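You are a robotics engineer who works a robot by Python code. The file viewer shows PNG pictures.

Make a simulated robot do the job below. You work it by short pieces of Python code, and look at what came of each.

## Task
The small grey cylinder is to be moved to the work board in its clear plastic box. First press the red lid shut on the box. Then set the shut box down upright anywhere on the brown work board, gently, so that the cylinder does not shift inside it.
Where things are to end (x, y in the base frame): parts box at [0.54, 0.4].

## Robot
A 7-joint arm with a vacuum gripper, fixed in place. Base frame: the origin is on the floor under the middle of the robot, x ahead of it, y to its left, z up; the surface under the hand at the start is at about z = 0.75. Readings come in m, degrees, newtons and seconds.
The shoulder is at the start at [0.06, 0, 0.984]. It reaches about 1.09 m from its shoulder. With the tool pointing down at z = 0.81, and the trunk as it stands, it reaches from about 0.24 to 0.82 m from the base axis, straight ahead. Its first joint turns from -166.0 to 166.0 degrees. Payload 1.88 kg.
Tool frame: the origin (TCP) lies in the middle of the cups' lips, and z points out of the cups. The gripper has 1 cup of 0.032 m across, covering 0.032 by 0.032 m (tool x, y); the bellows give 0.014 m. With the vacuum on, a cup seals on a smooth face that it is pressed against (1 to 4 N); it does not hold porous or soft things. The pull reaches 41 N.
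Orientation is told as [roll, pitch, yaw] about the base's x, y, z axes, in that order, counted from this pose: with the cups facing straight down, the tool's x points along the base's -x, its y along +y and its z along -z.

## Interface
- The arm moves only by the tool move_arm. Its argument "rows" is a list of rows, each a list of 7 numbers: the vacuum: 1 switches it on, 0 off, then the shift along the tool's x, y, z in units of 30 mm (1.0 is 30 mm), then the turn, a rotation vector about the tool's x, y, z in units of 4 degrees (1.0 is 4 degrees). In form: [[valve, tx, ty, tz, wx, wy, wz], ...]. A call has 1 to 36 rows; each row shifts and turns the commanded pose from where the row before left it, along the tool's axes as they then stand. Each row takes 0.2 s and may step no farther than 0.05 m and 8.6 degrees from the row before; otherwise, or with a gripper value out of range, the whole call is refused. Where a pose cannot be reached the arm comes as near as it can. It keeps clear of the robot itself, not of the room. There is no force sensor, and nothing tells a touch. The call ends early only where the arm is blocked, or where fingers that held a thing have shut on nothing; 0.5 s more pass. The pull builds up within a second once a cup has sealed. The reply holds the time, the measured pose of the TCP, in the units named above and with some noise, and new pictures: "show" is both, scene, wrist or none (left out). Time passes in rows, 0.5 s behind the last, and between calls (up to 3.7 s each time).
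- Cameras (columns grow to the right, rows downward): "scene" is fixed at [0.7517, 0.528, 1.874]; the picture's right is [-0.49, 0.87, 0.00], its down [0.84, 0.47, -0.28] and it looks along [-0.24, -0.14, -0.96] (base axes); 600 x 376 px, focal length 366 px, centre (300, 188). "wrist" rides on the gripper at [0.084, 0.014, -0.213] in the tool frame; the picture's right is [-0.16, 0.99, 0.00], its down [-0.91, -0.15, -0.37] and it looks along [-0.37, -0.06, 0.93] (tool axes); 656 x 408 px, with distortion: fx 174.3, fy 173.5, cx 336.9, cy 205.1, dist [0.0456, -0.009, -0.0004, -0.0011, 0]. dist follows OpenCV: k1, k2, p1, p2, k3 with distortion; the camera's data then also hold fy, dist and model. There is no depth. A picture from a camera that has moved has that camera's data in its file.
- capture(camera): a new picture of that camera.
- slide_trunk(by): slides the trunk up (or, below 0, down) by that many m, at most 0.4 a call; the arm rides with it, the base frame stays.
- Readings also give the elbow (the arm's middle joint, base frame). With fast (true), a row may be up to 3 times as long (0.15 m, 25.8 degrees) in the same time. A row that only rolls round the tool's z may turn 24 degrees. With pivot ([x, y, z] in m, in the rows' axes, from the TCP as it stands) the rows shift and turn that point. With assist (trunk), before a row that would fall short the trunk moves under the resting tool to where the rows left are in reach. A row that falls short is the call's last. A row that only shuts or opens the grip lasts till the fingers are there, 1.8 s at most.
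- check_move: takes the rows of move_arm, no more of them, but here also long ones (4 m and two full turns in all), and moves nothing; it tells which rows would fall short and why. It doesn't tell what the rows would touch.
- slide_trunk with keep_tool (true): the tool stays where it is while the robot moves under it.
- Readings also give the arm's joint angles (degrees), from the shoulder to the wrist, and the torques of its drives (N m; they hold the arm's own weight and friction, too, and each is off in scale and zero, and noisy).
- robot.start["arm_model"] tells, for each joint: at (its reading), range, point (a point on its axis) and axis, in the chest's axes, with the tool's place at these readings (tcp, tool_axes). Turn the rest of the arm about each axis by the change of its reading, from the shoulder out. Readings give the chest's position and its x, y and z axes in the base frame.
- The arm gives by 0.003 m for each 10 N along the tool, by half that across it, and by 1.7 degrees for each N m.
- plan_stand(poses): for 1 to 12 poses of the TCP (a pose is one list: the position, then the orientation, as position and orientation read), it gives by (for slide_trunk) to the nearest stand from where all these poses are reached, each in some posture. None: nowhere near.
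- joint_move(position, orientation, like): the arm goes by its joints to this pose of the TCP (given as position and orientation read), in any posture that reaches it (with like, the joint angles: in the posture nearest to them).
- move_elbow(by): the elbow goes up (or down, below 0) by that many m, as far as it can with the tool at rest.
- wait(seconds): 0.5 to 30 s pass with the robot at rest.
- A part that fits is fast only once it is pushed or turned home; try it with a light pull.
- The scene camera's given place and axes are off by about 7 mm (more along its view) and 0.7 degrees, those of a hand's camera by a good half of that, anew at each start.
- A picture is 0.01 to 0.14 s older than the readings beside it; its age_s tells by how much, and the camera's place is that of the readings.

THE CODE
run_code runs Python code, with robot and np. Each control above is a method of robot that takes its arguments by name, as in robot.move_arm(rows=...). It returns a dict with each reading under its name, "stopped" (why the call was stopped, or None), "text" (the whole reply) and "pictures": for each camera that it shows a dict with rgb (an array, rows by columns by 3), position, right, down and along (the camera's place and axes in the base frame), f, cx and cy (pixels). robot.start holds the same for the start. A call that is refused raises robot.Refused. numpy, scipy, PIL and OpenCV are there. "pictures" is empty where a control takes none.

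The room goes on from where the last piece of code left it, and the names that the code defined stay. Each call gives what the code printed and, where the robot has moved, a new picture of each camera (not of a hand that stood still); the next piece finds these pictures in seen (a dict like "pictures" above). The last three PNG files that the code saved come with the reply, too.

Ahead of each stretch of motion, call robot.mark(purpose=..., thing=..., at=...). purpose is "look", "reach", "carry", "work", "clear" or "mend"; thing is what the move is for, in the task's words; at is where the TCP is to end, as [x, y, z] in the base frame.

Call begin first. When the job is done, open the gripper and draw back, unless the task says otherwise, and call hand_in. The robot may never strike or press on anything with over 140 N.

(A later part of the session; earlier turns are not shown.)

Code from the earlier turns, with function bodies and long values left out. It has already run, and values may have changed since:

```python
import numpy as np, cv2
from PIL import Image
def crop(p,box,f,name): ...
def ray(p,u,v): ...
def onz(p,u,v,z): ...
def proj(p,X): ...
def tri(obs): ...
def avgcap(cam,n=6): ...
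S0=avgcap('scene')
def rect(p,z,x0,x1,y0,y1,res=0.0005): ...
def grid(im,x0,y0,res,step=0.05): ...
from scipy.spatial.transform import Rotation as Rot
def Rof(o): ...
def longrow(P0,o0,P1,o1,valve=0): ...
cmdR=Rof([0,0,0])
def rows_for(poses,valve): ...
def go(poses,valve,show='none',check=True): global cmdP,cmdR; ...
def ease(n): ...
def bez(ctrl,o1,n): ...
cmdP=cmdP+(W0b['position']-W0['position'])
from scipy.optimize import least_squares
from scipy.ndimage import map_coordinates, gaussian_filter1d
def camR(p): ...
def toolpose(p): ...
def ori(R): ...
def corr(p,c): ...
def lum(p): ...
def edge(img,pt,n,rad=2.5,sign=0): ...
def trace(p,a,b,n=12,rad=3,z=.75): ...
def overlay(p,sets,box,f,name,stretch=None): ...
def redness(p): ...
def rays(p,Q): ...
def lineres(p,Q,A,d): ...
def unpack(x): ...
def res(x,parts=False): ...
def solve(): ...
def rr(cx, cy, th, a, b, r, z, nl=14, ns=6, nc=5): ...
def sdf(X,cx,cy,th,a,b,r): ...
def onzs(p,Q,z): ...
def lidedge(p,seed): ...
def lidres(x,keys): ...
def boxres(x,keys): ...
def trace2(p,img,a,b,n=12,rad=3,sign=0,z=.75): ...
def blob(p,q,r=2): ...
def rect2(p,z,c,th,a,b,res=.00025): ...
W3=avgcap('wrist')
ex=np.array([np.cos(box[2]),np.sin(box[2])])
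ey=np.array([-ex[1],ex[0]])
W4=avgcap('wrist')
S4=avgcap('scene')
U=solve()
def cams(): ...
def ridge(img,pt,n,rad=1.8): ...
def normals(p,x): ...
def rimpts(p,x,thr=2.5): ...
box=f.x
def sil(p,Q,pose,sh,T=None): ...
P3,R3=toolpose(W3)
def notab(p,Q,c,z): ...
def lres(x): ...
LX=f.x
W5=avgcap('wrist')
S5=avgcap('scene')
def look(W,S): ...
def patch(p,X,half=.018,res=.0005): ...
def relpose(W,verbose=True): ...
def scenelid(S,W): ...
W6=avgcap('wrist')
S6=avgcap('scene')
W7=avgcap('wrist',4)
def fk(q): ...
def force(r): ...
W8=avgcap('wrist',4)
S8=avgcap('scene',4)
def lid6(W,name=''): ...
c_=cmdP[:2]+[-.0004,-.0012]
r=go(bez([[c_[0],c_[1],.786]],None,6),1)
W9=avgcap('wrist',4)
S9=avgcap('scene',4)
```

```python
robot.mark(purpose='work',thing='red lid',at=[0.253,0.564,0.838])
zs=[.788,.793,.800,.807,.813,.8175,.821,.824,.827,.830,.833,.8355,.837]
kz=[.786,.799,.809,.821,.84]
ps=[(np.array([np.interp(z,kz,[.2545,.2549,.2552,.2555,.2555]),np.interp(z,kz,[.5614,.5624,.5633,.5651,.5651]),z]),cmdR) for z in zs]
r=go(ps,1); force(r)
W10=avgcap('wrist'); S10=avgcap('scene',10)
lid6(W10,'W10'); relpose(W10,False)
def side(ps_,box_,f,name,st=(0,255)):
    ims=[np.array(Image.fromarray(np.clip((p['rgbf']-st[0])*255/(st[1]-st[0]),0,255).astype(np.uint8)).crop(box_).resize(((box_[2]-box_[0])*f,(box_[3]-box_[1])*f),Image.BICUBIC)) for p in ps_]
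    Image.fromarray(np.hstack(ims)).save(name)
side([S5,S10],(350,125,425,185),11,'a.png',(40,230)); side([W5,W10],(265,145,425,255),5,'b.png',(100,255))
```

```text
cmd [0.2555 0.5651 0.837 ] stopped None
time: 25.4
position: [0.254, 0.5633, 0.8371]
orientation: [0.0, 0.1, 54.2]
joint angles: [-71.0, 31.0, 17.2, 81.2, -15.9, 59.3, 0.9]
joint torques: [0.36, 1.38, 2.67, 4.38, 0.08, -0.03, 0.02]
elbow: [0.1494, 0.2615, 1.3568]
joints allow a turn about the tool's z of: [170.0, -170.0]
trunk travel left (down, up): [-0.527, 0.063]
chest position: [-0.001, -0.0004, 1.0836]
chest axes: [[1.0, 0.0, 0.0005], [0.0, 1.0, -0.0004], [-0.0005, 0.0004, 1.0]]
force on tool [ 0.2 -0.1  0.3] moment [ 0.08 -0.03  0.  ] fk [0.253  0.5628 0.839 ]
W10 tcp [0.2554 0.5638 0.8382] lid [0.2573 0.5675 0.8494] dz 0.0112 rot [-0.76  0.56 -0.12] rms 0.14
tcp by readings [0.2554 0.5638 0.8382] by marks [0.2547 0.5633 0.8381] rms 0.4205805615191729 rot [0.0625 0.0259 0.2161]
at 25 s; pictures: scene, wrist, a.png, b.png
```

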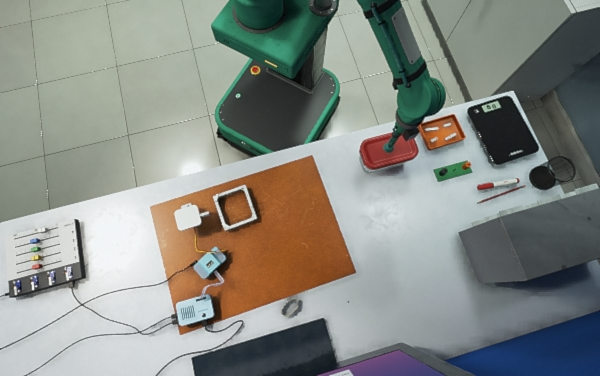

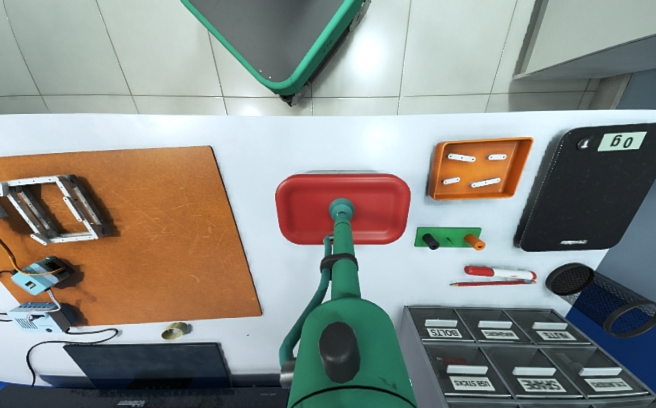

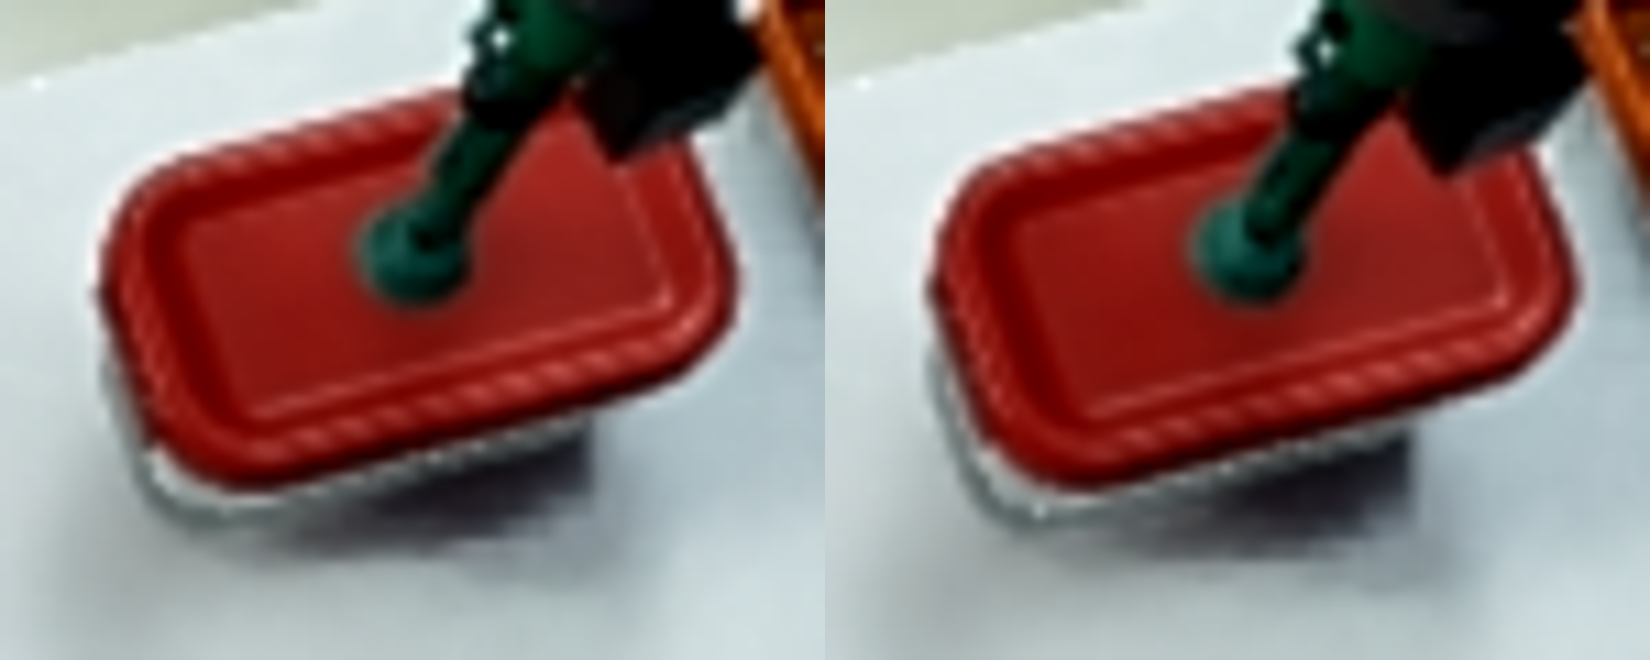

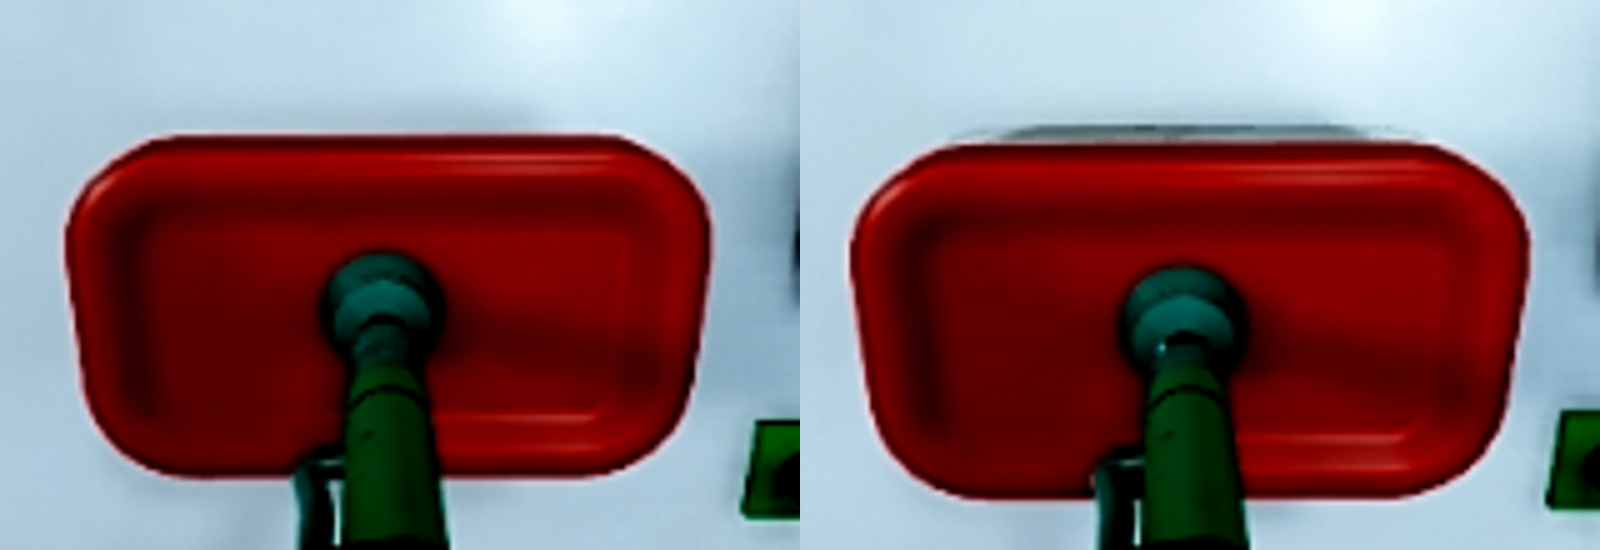

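```python
C10=corr(W10,U['cw'])
Q=rimpts(C10,box); print(len(Q))
overlay(W10,[proj(C10,rr(*box))],(275,155,410,200),12,'a.png',(100,255))
overlay(W10,[],(275,155,410,200),12,'b.png',(100,255))
side([S0,S4,S5,S9,S10],(354,150,384,180),13,'c.png',(60,220))
for n,S in dict(S0=S0,S4=S4,S5=S5,S10=S10).items():
    print(n,lum(S)[169:177,368].round(),lum(S)[164,356:365].round())
```

```text
2
S0 [153. 150. 128. 124. 155. 188. 191. 193.] [197. 196. 195. 194. 175. 136. 145. 171. 157.]
S4 [133.  98. 105.  96.  79.  70.  64.  61.] [198. 196. 194. 193. 175. 136. 146. 171. 158.]
S5 [144. 150. 116. 111. 127. 142. 154. 160.] [190. 187. 184. 181. 168. 136. 117.  76.  64.]
S10 [143. 147. 125. 111. 127. 143. 153. 157.] [191. 188. 185. 183. 168. 136. 132. 134.  84.]
at 25 s; pictures: a.png, b.png, c.png
```

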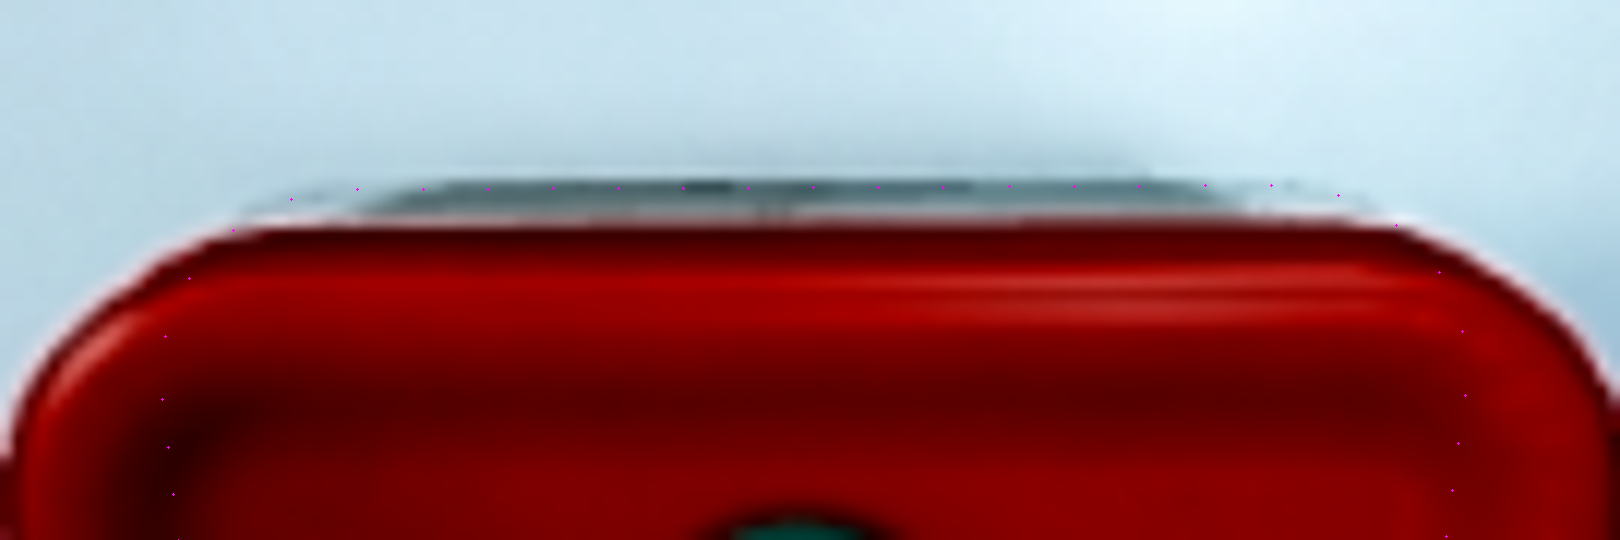

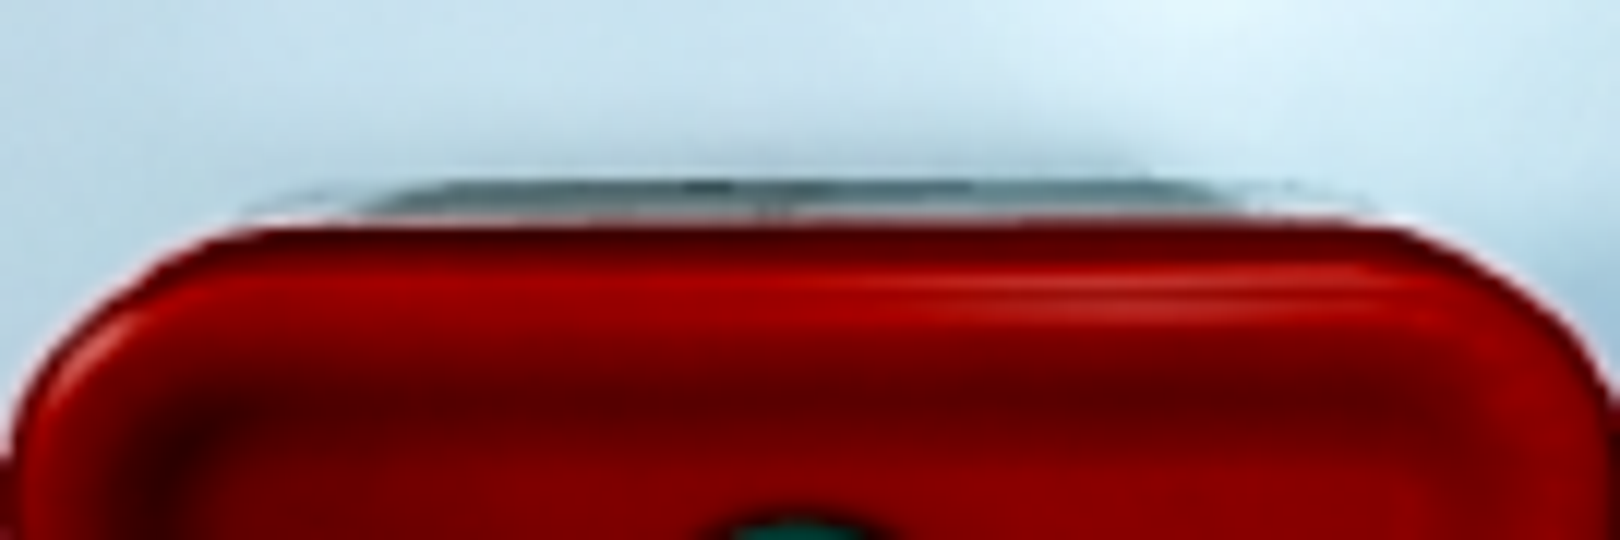

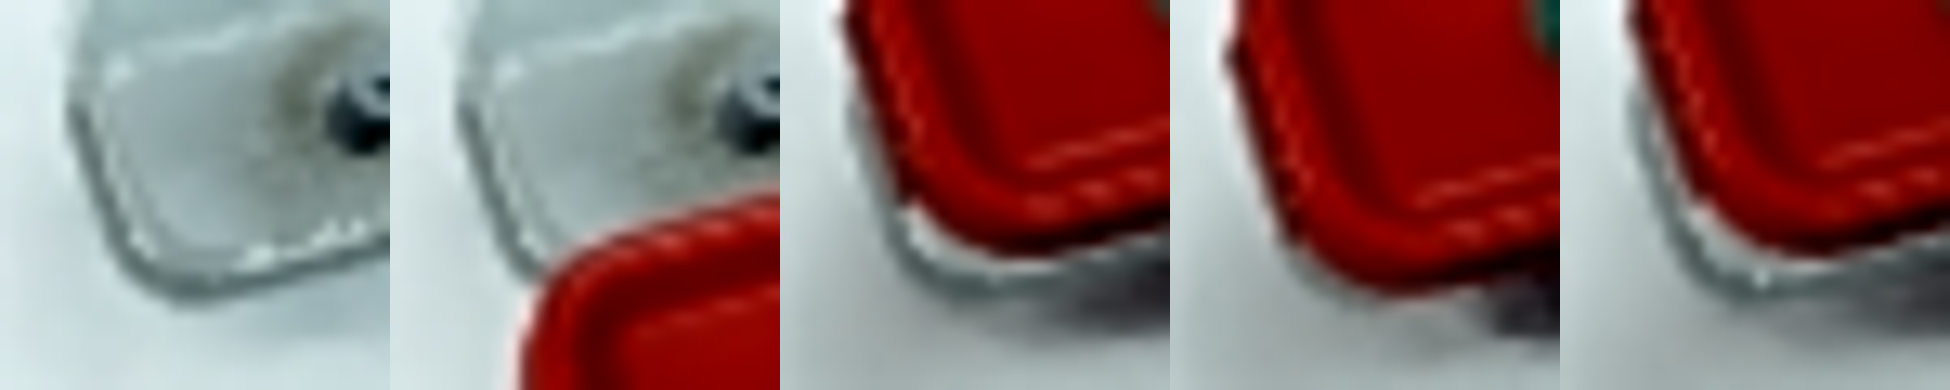

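```python
C4=C10   # reference view for the marks: the rim was seen in it
aim=np.array([0.2550,0.5669])-.0003*ex
def lidpose(W):
    P,R=toolpose(W); Cw=corr(W,U['cw']); q=lidedge(Cw,(310,205)); q=q[~((q[:,0]>319)&(q[:,0]<358)&(q[:,1]>190))]
    r0=Rot.from_matrix(R@R3.T).as_rotvec()
    f=least_squares(lambda y:np.r_[sil(Cw,q,[0,0,np.radians(45)],LX[6:],(P+y[:3],Rot.from_rotvec(y[3:]).as_matrix())),(y[3:5]-r0[:2])/.003],np.r_[.002,.004,.01,r0],loss='soft_l1',f_scale=.4,x_scale='jac')
    Pn=relpose(W,False); Lc=Pn+f.x[:3]; e=Lc[:2]-aim
    print('lid',Lc,'dz %.4f'%f.x[2],'err mm xy',(e*1000).round(1),'local',round(e@ex*1000,1),round(e@ey*1000,1),'rot',np.degrees(f.x[3:]).round(2)); return e
e=lidpose(W10)
robot.mark(purpose='mend',thing='red lid',at=[0.253,0.563,0.811])
c_=cmdP[:2]-e+[.0003,-.0003]
r=go(bez([[c_[0],c_[1],.833],[c_[0],c_[1],.828],[c_[0],c_[1],.8135]],None,7),1); force(r)
W11=avgcap('wrist'); S11=avgcap('scene',4)
e=lidpose(W11)
overlay(W11,[proj(corr(W11,U['cw']),rr(*box))],(265,145,425,255),8,'a.png')
```

```text
tcp by readings [0.2554 0.5638 0.8382] by marks [0.2554 0.5638 0.8382] rms 3.497635803658472e-08 rot [-0. -0. -0.]
lid [0.2573 0.5674 0.849 ] dz 0.0108 err mm xy [2.5 0.7] local 2.3 -1.2 rot [-0.17  0.13 -0.06]
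cmd [0.2533 0.5641 0.8135] stopped None
time: 27.0
position: [0.2514, 0.5642, 0.8162]
orientation: [-0.7, -0.2, 54.0]
joint angles: [-71.5, 32.3, 18.2, 81.0, -16.0, 56.7, 3.0]
joint torques: [3.22, 5.22, 5.69, 6.45, -0.65, -0.06, -0.06]
elbow: [0.15, 0.2706, 1.3459]
joints allow a turn about the tool's z of: [170.0, -170.0]
trunk travel left (down, up): [-0.527, 0.063]
chest position: [-0.0014, -0.0006, 1.0838]
chest axes: [[1.0, 0.0001, 0.0009], [-0.0001, 1.0, -0.0002], [-0.0009, 0.0002, 1.0]]
force on tool [-3.4  1.8  5.9] moment [ 0.03 -0.26 -0.05] fk [0.2511 0.5633 0.8182]
tcp by readings [0.2531 0.5636 0.8171] by marks [0.2524 0.5642 0.8172] rms 0.07633042098366 rot [ 0.0389 -0.0135 -0.0064]
lid [0.2551 0.5668 0.827 ] dz 0.0098 err mm xy [0.3 0.1] local 0.3 -0.1 rot [-1.22 -1.67  0.32]
at 27 s; pictures: scene, wrist, a.png
```

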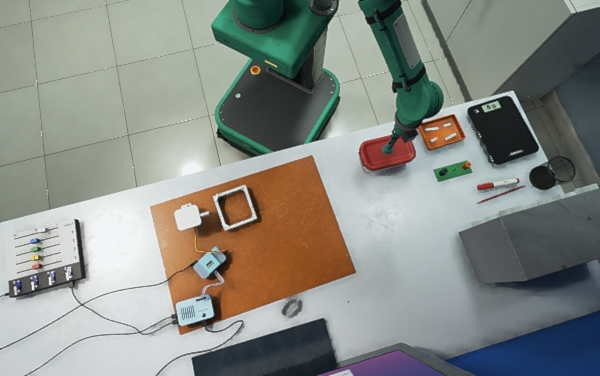

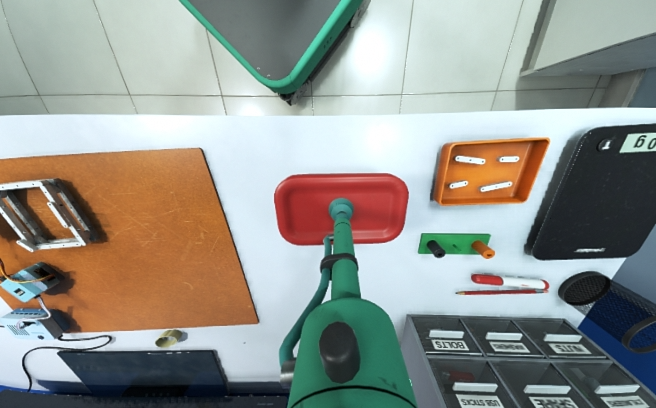

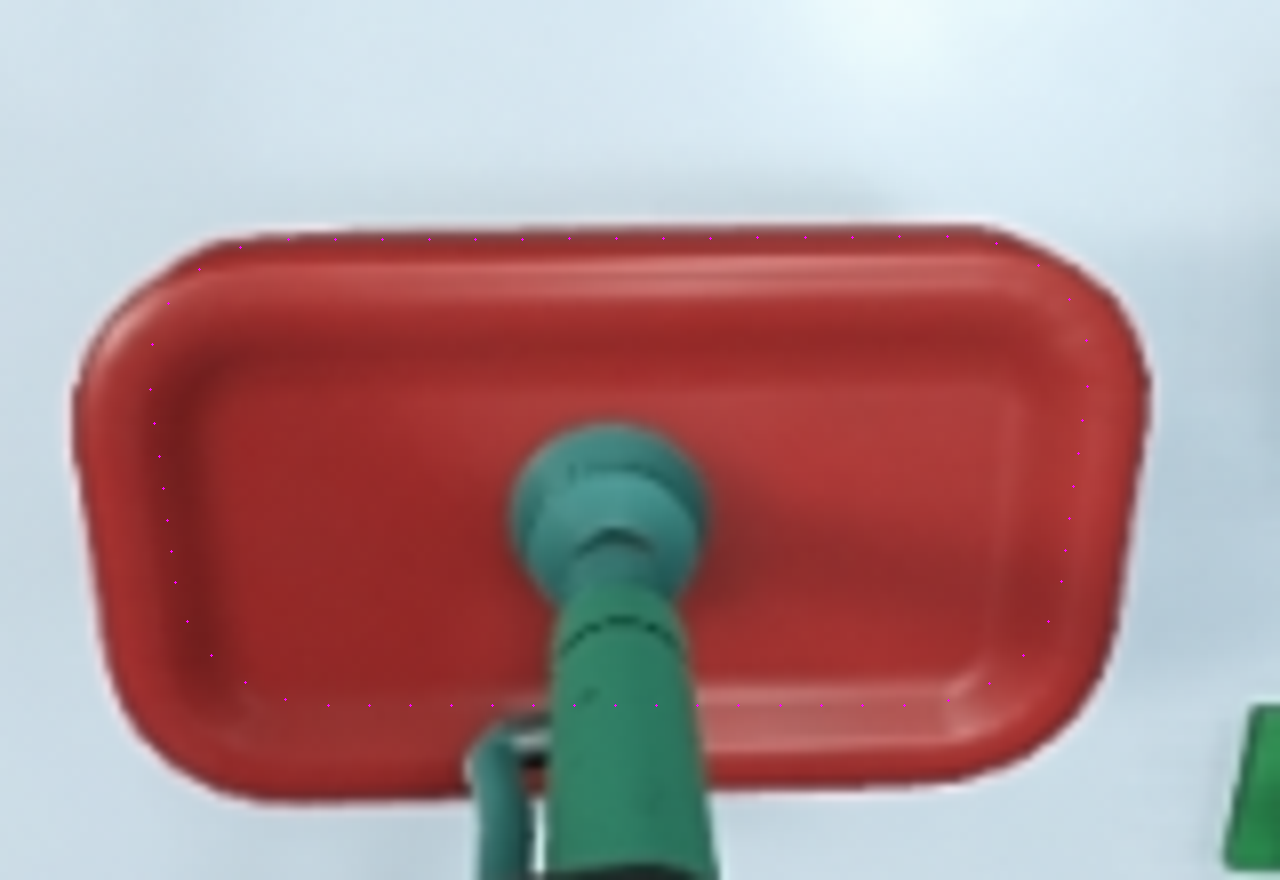

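```python
S11=avgcap('scene',12)
lid6(W11,'W11')
side([S6,S11],(350,125,425,185),12,'a.png',(30,230))
side([S0,S6,S9,S10,S11],(354,146,384,180),13,'c.png',(40,220))
ims=[np.array(Image.fromarray(np.clip((p['rgbf']-120)*255/125,0,255).astype(np.uint8)).crop((270,158,415,188)).resize((145*11,330),Image.BICUBIC)) for p in (W6,W9,W10,W11)]
Image.fromarray(np.vstack(ims)).save('b.png')
for n,W in dict(W5=W5,W6=W6,W7=W7,W8=W8,W9=W9).items(): print(n); lidpose(W)
```

```text
W11 tcp [0.2531 0.5636 0.8171] lid [0.2553 0.5667 0.8271] dz 0.0100 rot [-2.22 -2.39 -0.26] rms 0.22
W5
tcp by readings [0.2514 0.5628 0.8379] by marks [0.2515 0.5622 0.8375] rms 0.05789336536813869 rot [ 0.0663  0.0478 -0.0324]
lid [0.2534 0.5659 0.8372] dz -0.0003 err mm xy [-1.4 -0.8] local -1.5 0.4 rot [-0.15  0.03 -0.17]
W6
tcp by readings [0.2524 0.5626 0.8256] by marks [0.2532 0.5634 0.8255] rms 0.08459915899770903 rot [ 0.037  -0.0502  0.0275]
lid [0.2551 0.5672 0.8252] dz -0.0004 err mm xy [0.3 0.5] local 0.6 0.1 rot [-0.19  0.14 -0.22]
W7
tcp by readings [0.2535 0.5657 0.8209] by marks [0.2541 0.5644 0.8212] rms 0.08894682398519274 rot [ 0.0118 -0.0228 -0.0281]
lid [0.2559 0.568  0.8224] dz 0.0011 err mm xy [1.1 1.4] local 1.7 0.2 rot [ 0.08  0.09 -0.07]
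W8
tcp by readings [0.2548 0.5652 0.8164] by marks [0.2543 0.5648 0.8165] rms 0.08181710385738024 rot [-0.0131 -0.0381 -0.0704]
lid [0.2561 0.5683 0.8224] dz 0.0059 err mm xy [1.3 1.6] local 2.0 0.3 rot [ 0.33  0.01 -0.09]
W9
tcp by readings [0.2546 0.5656 0.809 ] by marks [0.2544 0.5652 0.8082] rms 0.11577847050228902 rot [ 0.0732 -0.069   0.081 ]
lid [0.2561 0.5684 0.8219] dz 0.0137 err mm xy [1.3 1.7] local 2.1 0.3 rot [ 0.44 -0.11 -0.18]
at 27 s; pictures: a.png, c.png, b.png
```

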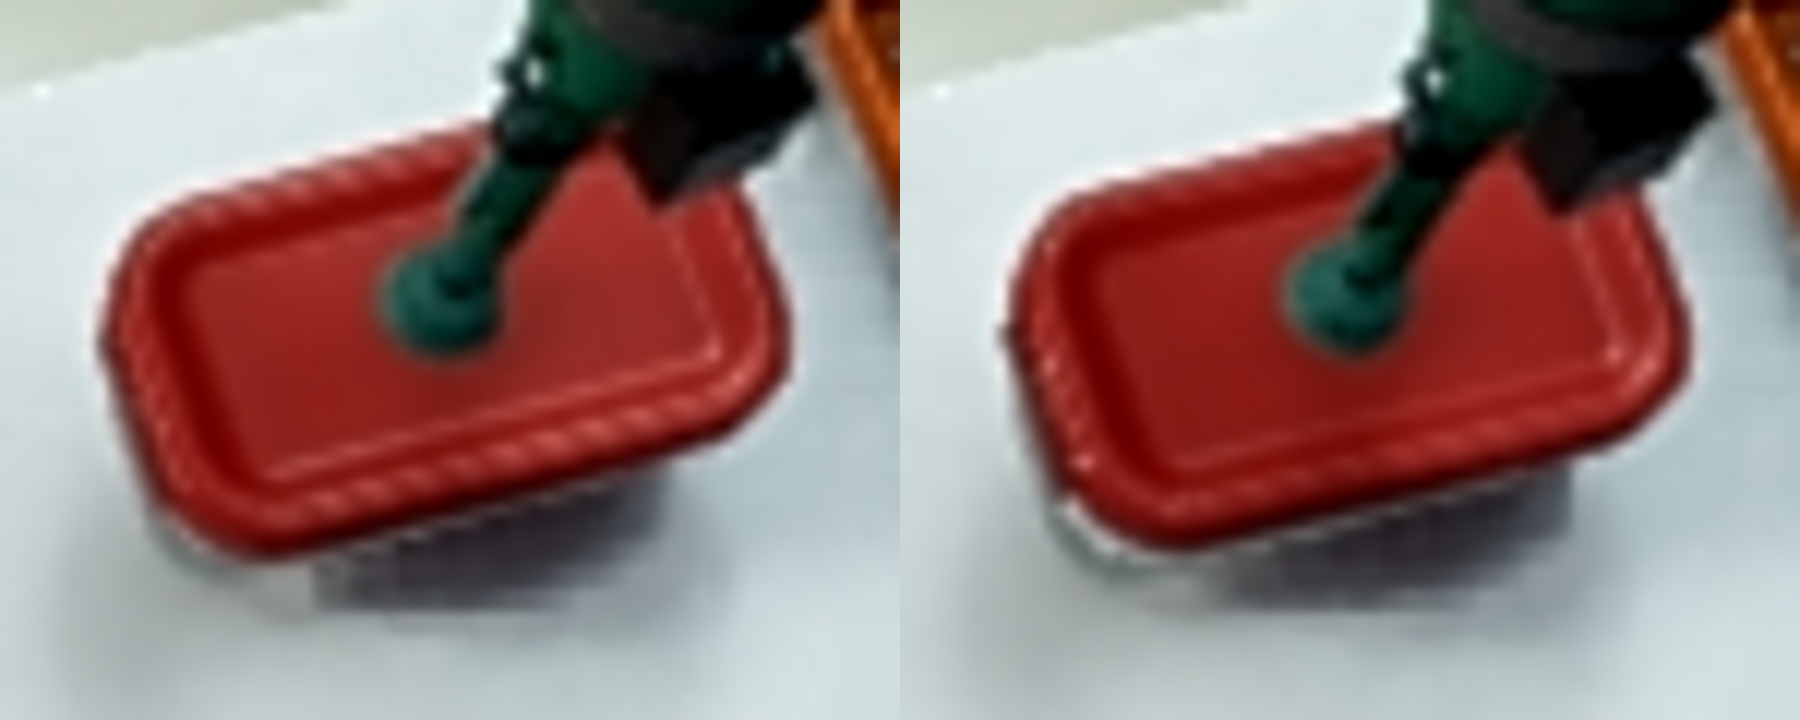

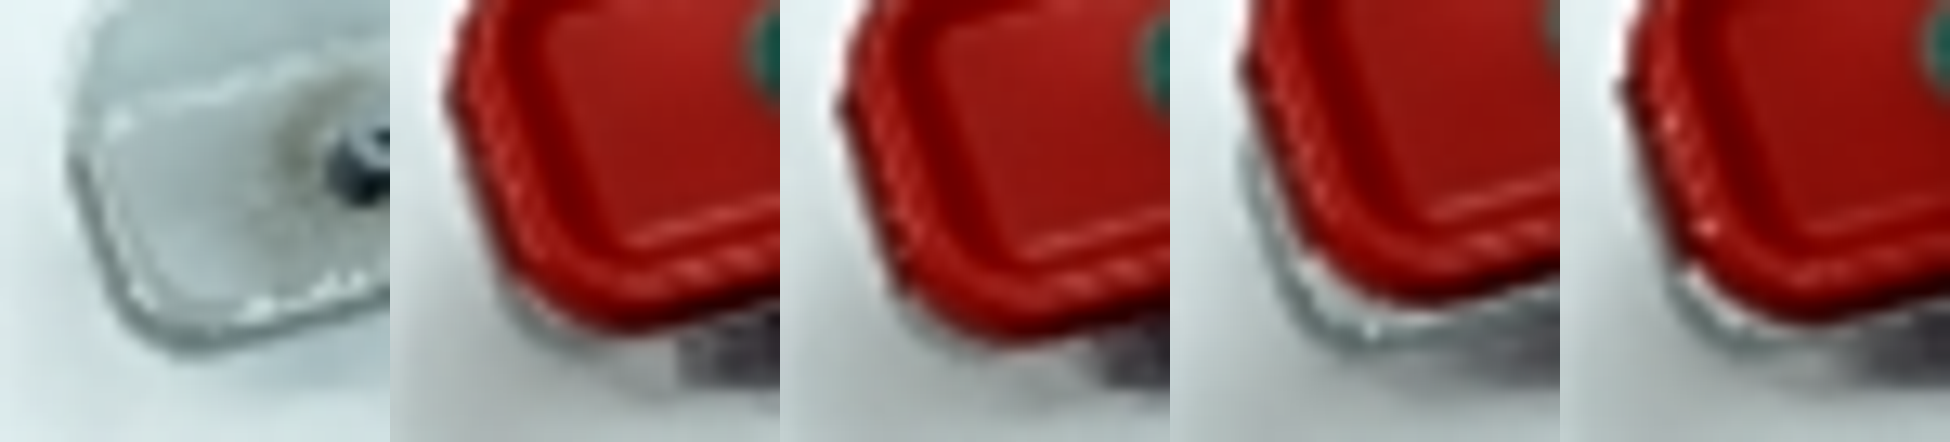

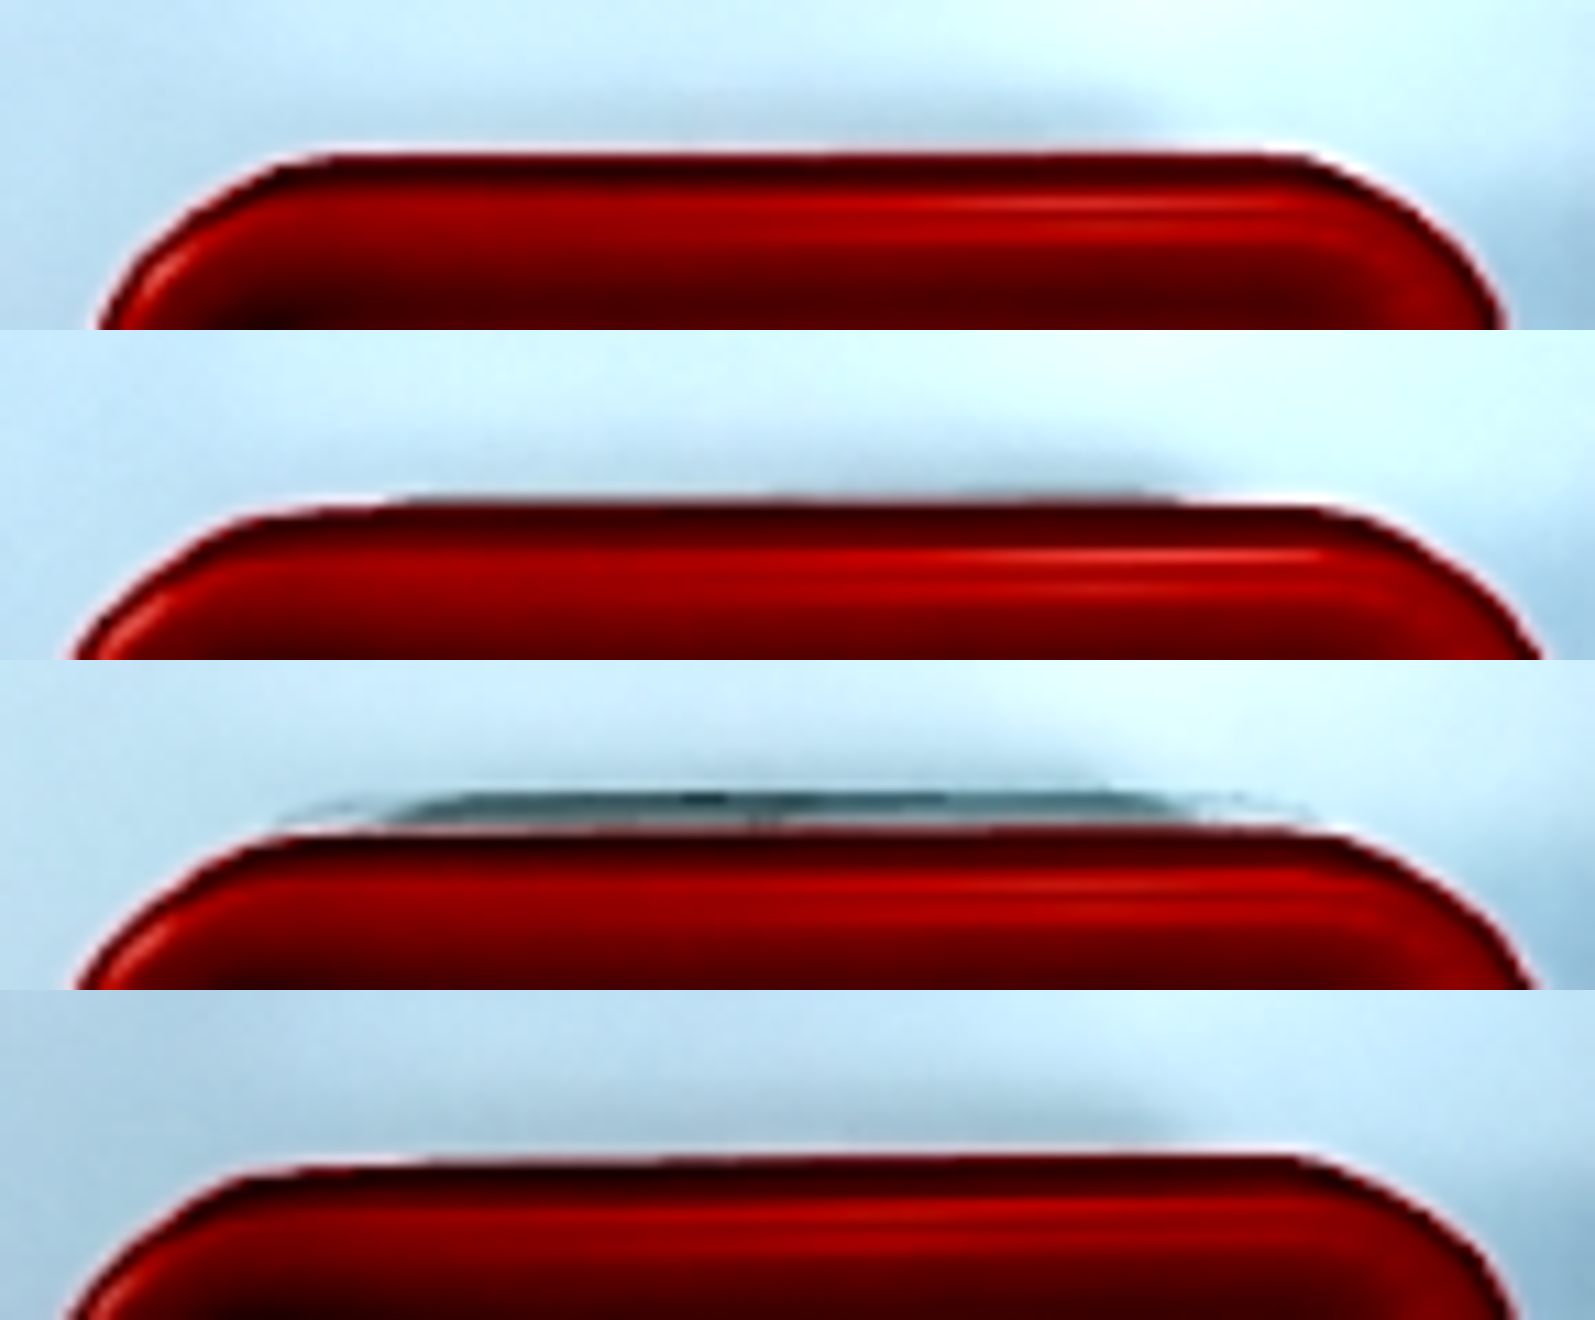

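```python
Cs=lambda S:corr(S,U['cs'])
def prof(S,axis,z=.752):
    if axis=='y': t=np.arange(-.090,-.060,.0002); o=np.linspace(.004,.016,9); X=box[:2]+t[:,None,None]*ey+o[None,:,None]*ex
    else: t=np.arange(.050,.022,-.0002); o=np.linspace(-.058,-.046,9); X=box[:2]+t[:,None,None]*ex+o[None,:,None]*ey
    uv=proj(Cs(S),np.c_[X.reshape(-1,2),np.full(X.size//2,z)])-.5
    return t,map_coordinates(S['rgbf'][...,1],[uv[:,1],uv[:,0]],order=3).reshape(X.shape[:2]).mean(1)
def plotprof(Ss):
    im=np.full((500,1300,3),255,np.uint8); cols=[(0,0,0),(255,0,0),(0,160,0),(0,0,255),(255,0,255),(0,190,190),(230,150,0)]
    for j,ax in enumerate('yx'):
        for k,(n,S) in enumerate(Ss.items()):
            t,v=prof(S,ax); pts=np.c_[20+j*650+np.arange(len(t))*4,480-v*2.2].astype(np.int32); cv2.polylines(im,[pts],False,cols[k],1,cv2.LINE_AA); cv2.putText(im,n,(20+50*k,490),0,.5,cols[k])
        for i in range(0,len(t),25): cv2.line(im,(20+j*650+i*4,0),(20+j*650+i*4,460),(200,200,200)); cv2.putText(im,'%.0f'%(t[i]*1000),(20+j*650+i*4,470),0,.4,(0,0,0))
    Image.fromarray(im).save('a.png')
plotprof(dict(S0=S0,S5=S5,S6=S6,S9=S9,S10=S10,S11=S11))
```

```text
at 27 s; pictures: a.png
```

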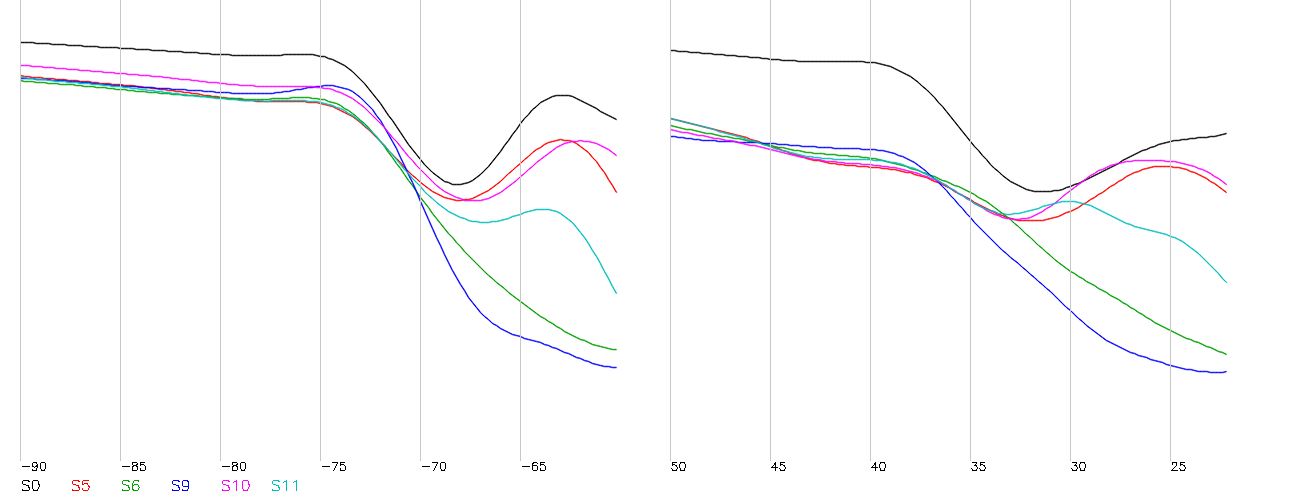

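```python
robot.mark(purpose='mend',thing='red lid',at=[0.253,0.563,0.827])
r=go(bez([[cmdP[0],cmdP[1],.826]],None,7),1); force(r)
W12=avgcap('wrist',8); S12=avgcap('scene',12)
e=lidpose(W12); lid6(W12)
plotprof(dict(S0=S0,S5=S5,S10=S10,S12=S12))
ims=[np.array(Image.fromarray(np.clip((p['rgbf']-120)*255/125,0,255).astype(np.uint8)).crop((270,158,415,188)).resize((145*11,330),Image.BICUBIC)) for p in (W10,W12)]
Image.fromarray(np.vstack(ims)).save('b.png')
side([S0,S5,S10,S12],(354,146,384,180),13,'c.png',(40,220))
```

```text
cmd [0.2533 0.5641 0.826 ] stopped None
time: 28.5
position: [0.2509, 0.5629, 0.8263]
orientation: [0.0, -0.2, 54.1]
joint angles: [-71.2, 31.1, 18.1, 81.6, -15.4, 57.2, 2.0]
joint torques: [0.82, 1.43, 2.86, 4.48, -0.33, 0.06, 0.0]
elbow: [0.1462, 0.2645, 1.35]
joints allow a turn about the tool's z of: [170.0, -170.0]
trunk travel left (down, up): [-0.527, 0.063]
chest position: [-0.0011, -0.0004, 1.0836]
chest axes: [[1.0, 0.0, 0.0006], [0.0, 1.0, -0.0003], [-0.0006, 0.0003, 1.0]]
force on tool [-0.7  0.9 -0.2] moment [ 0.15  0.07 -0.02] fk [0.251 0.562 0.828]
tcp by readings [0.2513 0.5614 0.826 ] by marks [0.2523 0.5623 0.8266] rms 0.09439528075987473 rot [ 0.1782 -0.1288 -0.0556]
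lid [0.255  0.5649 0.8359] dz 0.0093 err mm xy [ 0.2 -1.8] local -1.1 -1.4 rot [-0.33 -0.78  0.31]
 tcp [0.2513 0.5614 0.826 ] lid [0.2535 0.5645 0.8354] dz 0.0094 rot [-1.29 -1.5  -0.25] rms 0.23
at 29 s; pictures: scene, wrist, a.png, b.png, c.png
```

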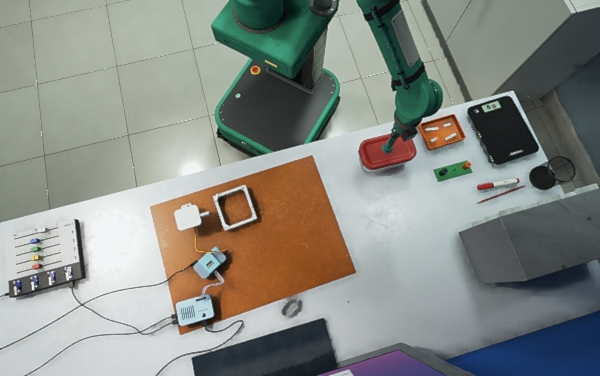

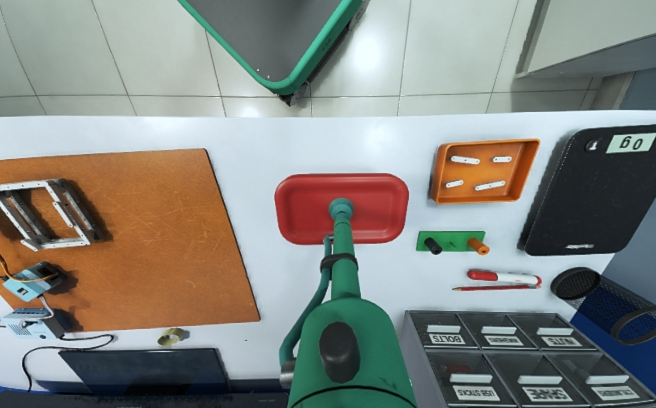

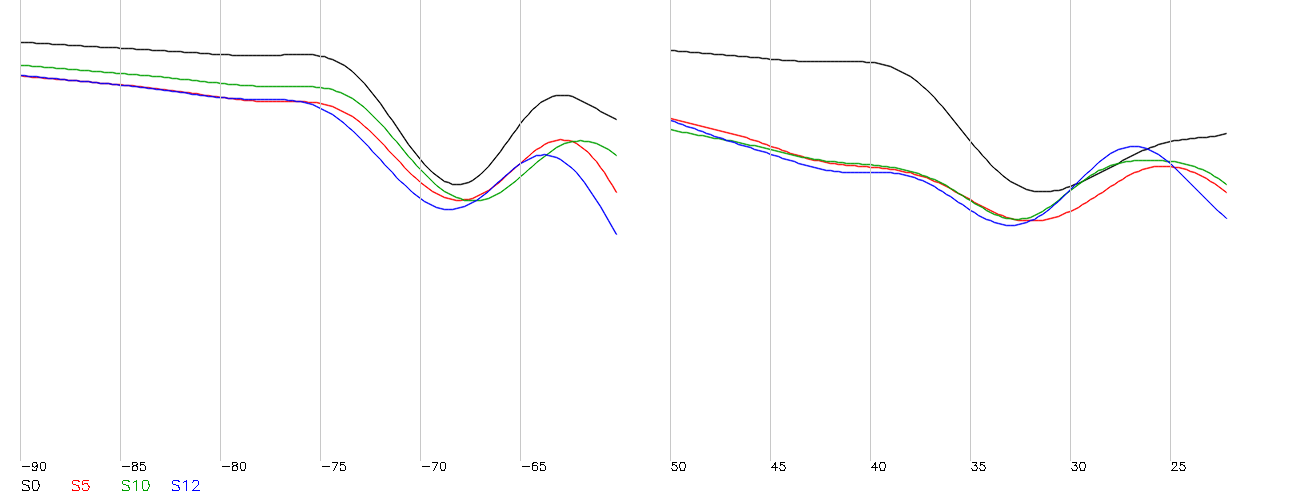

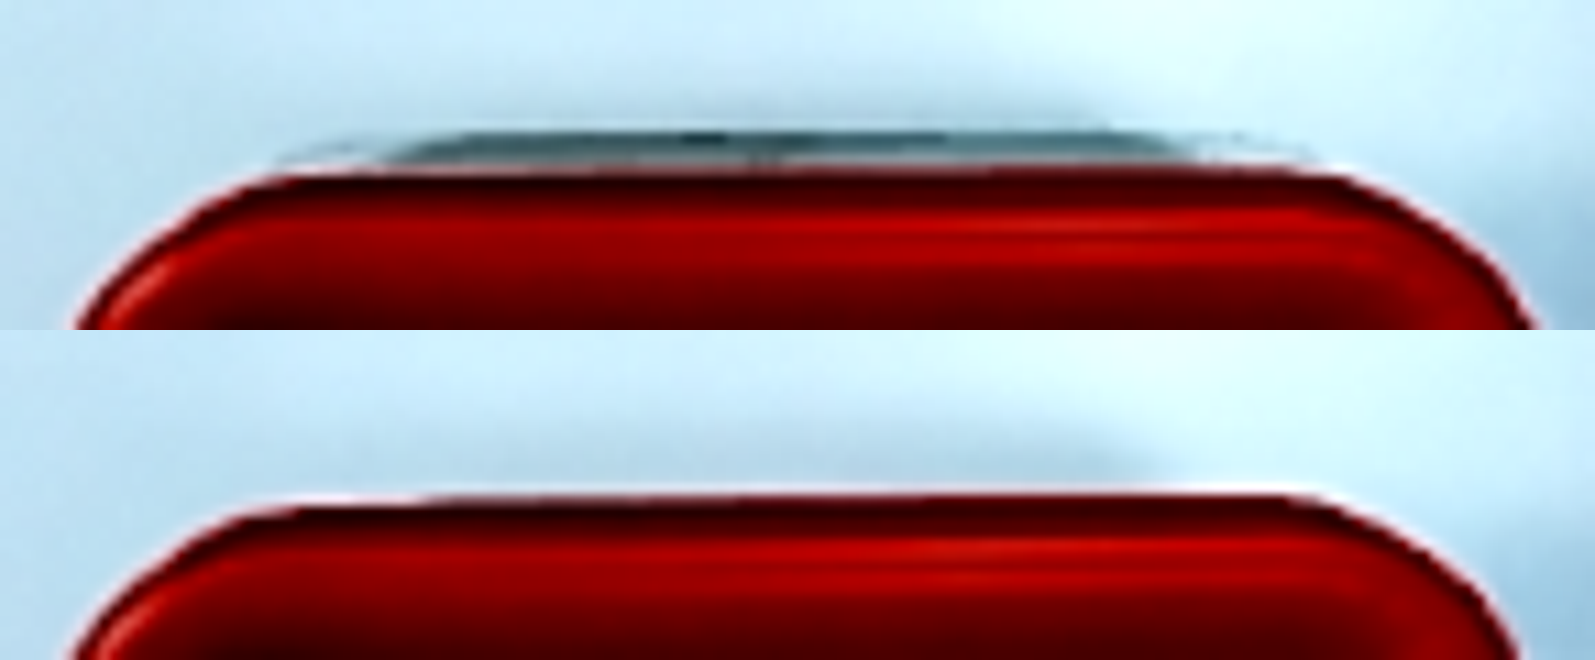

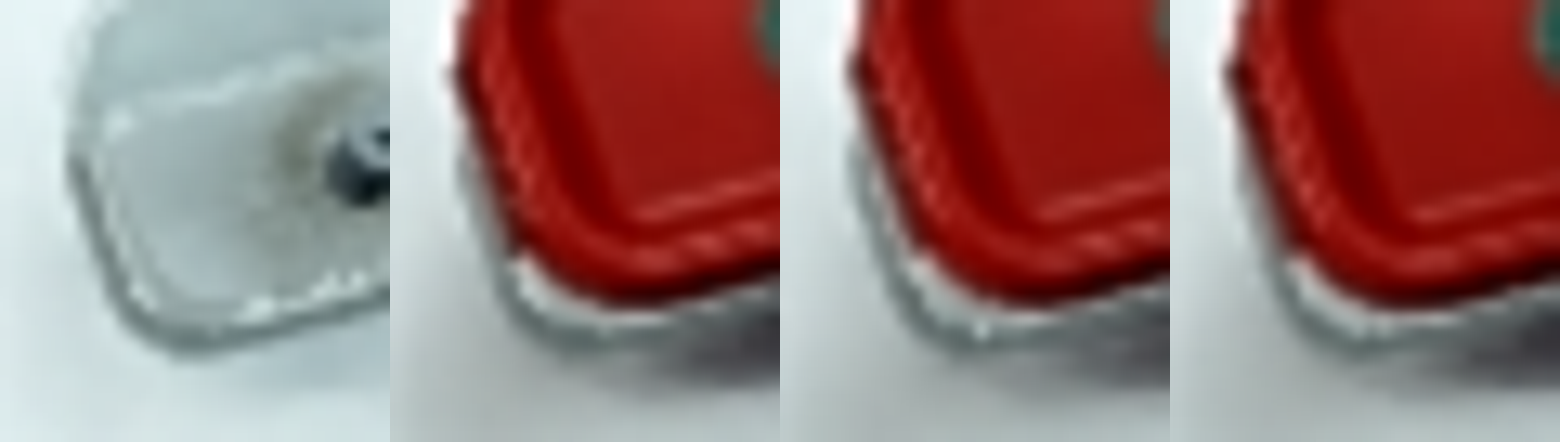

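```python
def prof2(S,axis,o,t,z=.752):
    a,b=(ey,ex) if axis=='y' else (ex,ey)
    X=box[:2]+t[:,None,None]*a+o[None,:,None]*b
    uv=proj(Cs(S),np.c_[X.reshape(-1,2),np.full(X.size//2,z)])-.5
    return map_coordinates(S['rgbf'][...,1],[uv[:,1],uv[:,0]],order=3).reshape(X.shape[:2]).mean(1)
def shift(S,axis,o,t,Sr=S0):
    v=prof2(S,axis,o,t); best=[]
    for d in np.arange(-.003,.003,.00005):
        A=np.c_[prof2(Sr,axis,o,t-d),np.ones(len(t)),t]; best.append((np.std(A@np.linalg.lstsq(A,v,rcond=None)[0]-v),d))
    return round(min(best)[1]*1000,2)
for n,S in dict(S4=S4,S5=S5,S10=S10,S11=S11,S12=S12).items():
    print(n,'y',[shift(S,'y',np.linspace(a,a+.012,9),np.arange(-.082,-.0655,.0003)) for a in(-.006,.004,.012)],'x',[shift(S,'x',np.linspace(a,a+.02,13),np.arange(.029,.044,.0003),S5) for a in(-.06,-.04,-.02,0,.02)])
# tilt bias of the fit: level lid in earlier free views, in the tool's frame
for n,W in dict(W4=W4,W5=W5,W6=W6,W10=W10,W11=W11,W12=W12).items():
    P,R=toolpose(W); Cw=corr(W,U['cw']); q=lidedge(Cw,(310,205)); q=q[~((q[:,0]>319)&(q[:,0]<358)&(q[:,1]>190))]; Rt=R@R3.T
    f=least_squares(lambda y:sil(Cw,q,[0,0,np.radians(45)],LX[6:],(P+Rt@y[:3],Rt@Rot.from_rotvec(y[3:]).as_matrix())),np.r_[.002,.004,0,0,0,0],loss='soft_l1',f_scale=.4,x_scale='jac')
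    y=f.x; print(n,'offset local mm',np.round([y[:2]@ex*1e3,y[:2]@ey*1e3,y[2]*1e3],2),'tilt about ex, ey, z',np.degrees([y[3:5]@ex,y[3:5]@ey,y[5]]).round(2))
side([W10,W12],(270,160,415,255),6,'a.png')
```

```text
S4 y [np.float64(0.0), np.float64(0.0), np.float64(0.0)] x [np.float64(2.85), np.float64(-3.0), np.float64(-3.0), np.float64(-2.25), np.float64(-2.25)]
S5 y [np.float64(1.6), np.float64(0.0), np.float64(-0.35)] x [np.float64(0.0), np.float64(0.0), np.float64(0.0), np.float64(0.0), np.float64(0.0)]
S10 y [np.float64(0.4), np.float64(0.55), np.float64(0.8)] x [np.float64(0.4), np.float64(0.15), np.float64(-0.25), np.float64(0.3), np.float64(0.4)]
S11 y [np.float64(2.45), np.float64(0.7), np.float64(-0.1)] x [np.float64(-0.15), np.float64(-0.55), np.float64(2.95), np.float64(2.95), np.float64(2.95)]
S12 y [np.float64(1.45), np.float64(-0.6), np.float64(-0.95)] x [np.float64(0.25), np.float64(0.45), np.float64(0.35), np.float64(0.65), np.float64(0.95)]
W4 offset local mm [ 3.99  1.42 -0.06] tilt about ex, ey, z [-0.14  0.08  0.04]
W5 offset local mm [ 3.98  1.38 -0.27] tilt about ex, ey, z [-0.05  0.08  0.01]
W6 offset local mm [ 4.    1.33 -0.27] tilt about ex, ey, z [0.03 0.17 0.04]
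W10 offset local mm [ 3.88  1.33 11.17] tilt about ex, ey, z [-0.15  0.81  0.1 ]
W11 offset local mm [3.73 0.6  9.98] tilt about ex, ey, z [-2.72  0.02  0.13]
W12 offset local mm [3.7  0.72 9.41] tilt about ex, ey, z [-2.   -0.29  0.05]
at 29 s; pictures: a.png
```

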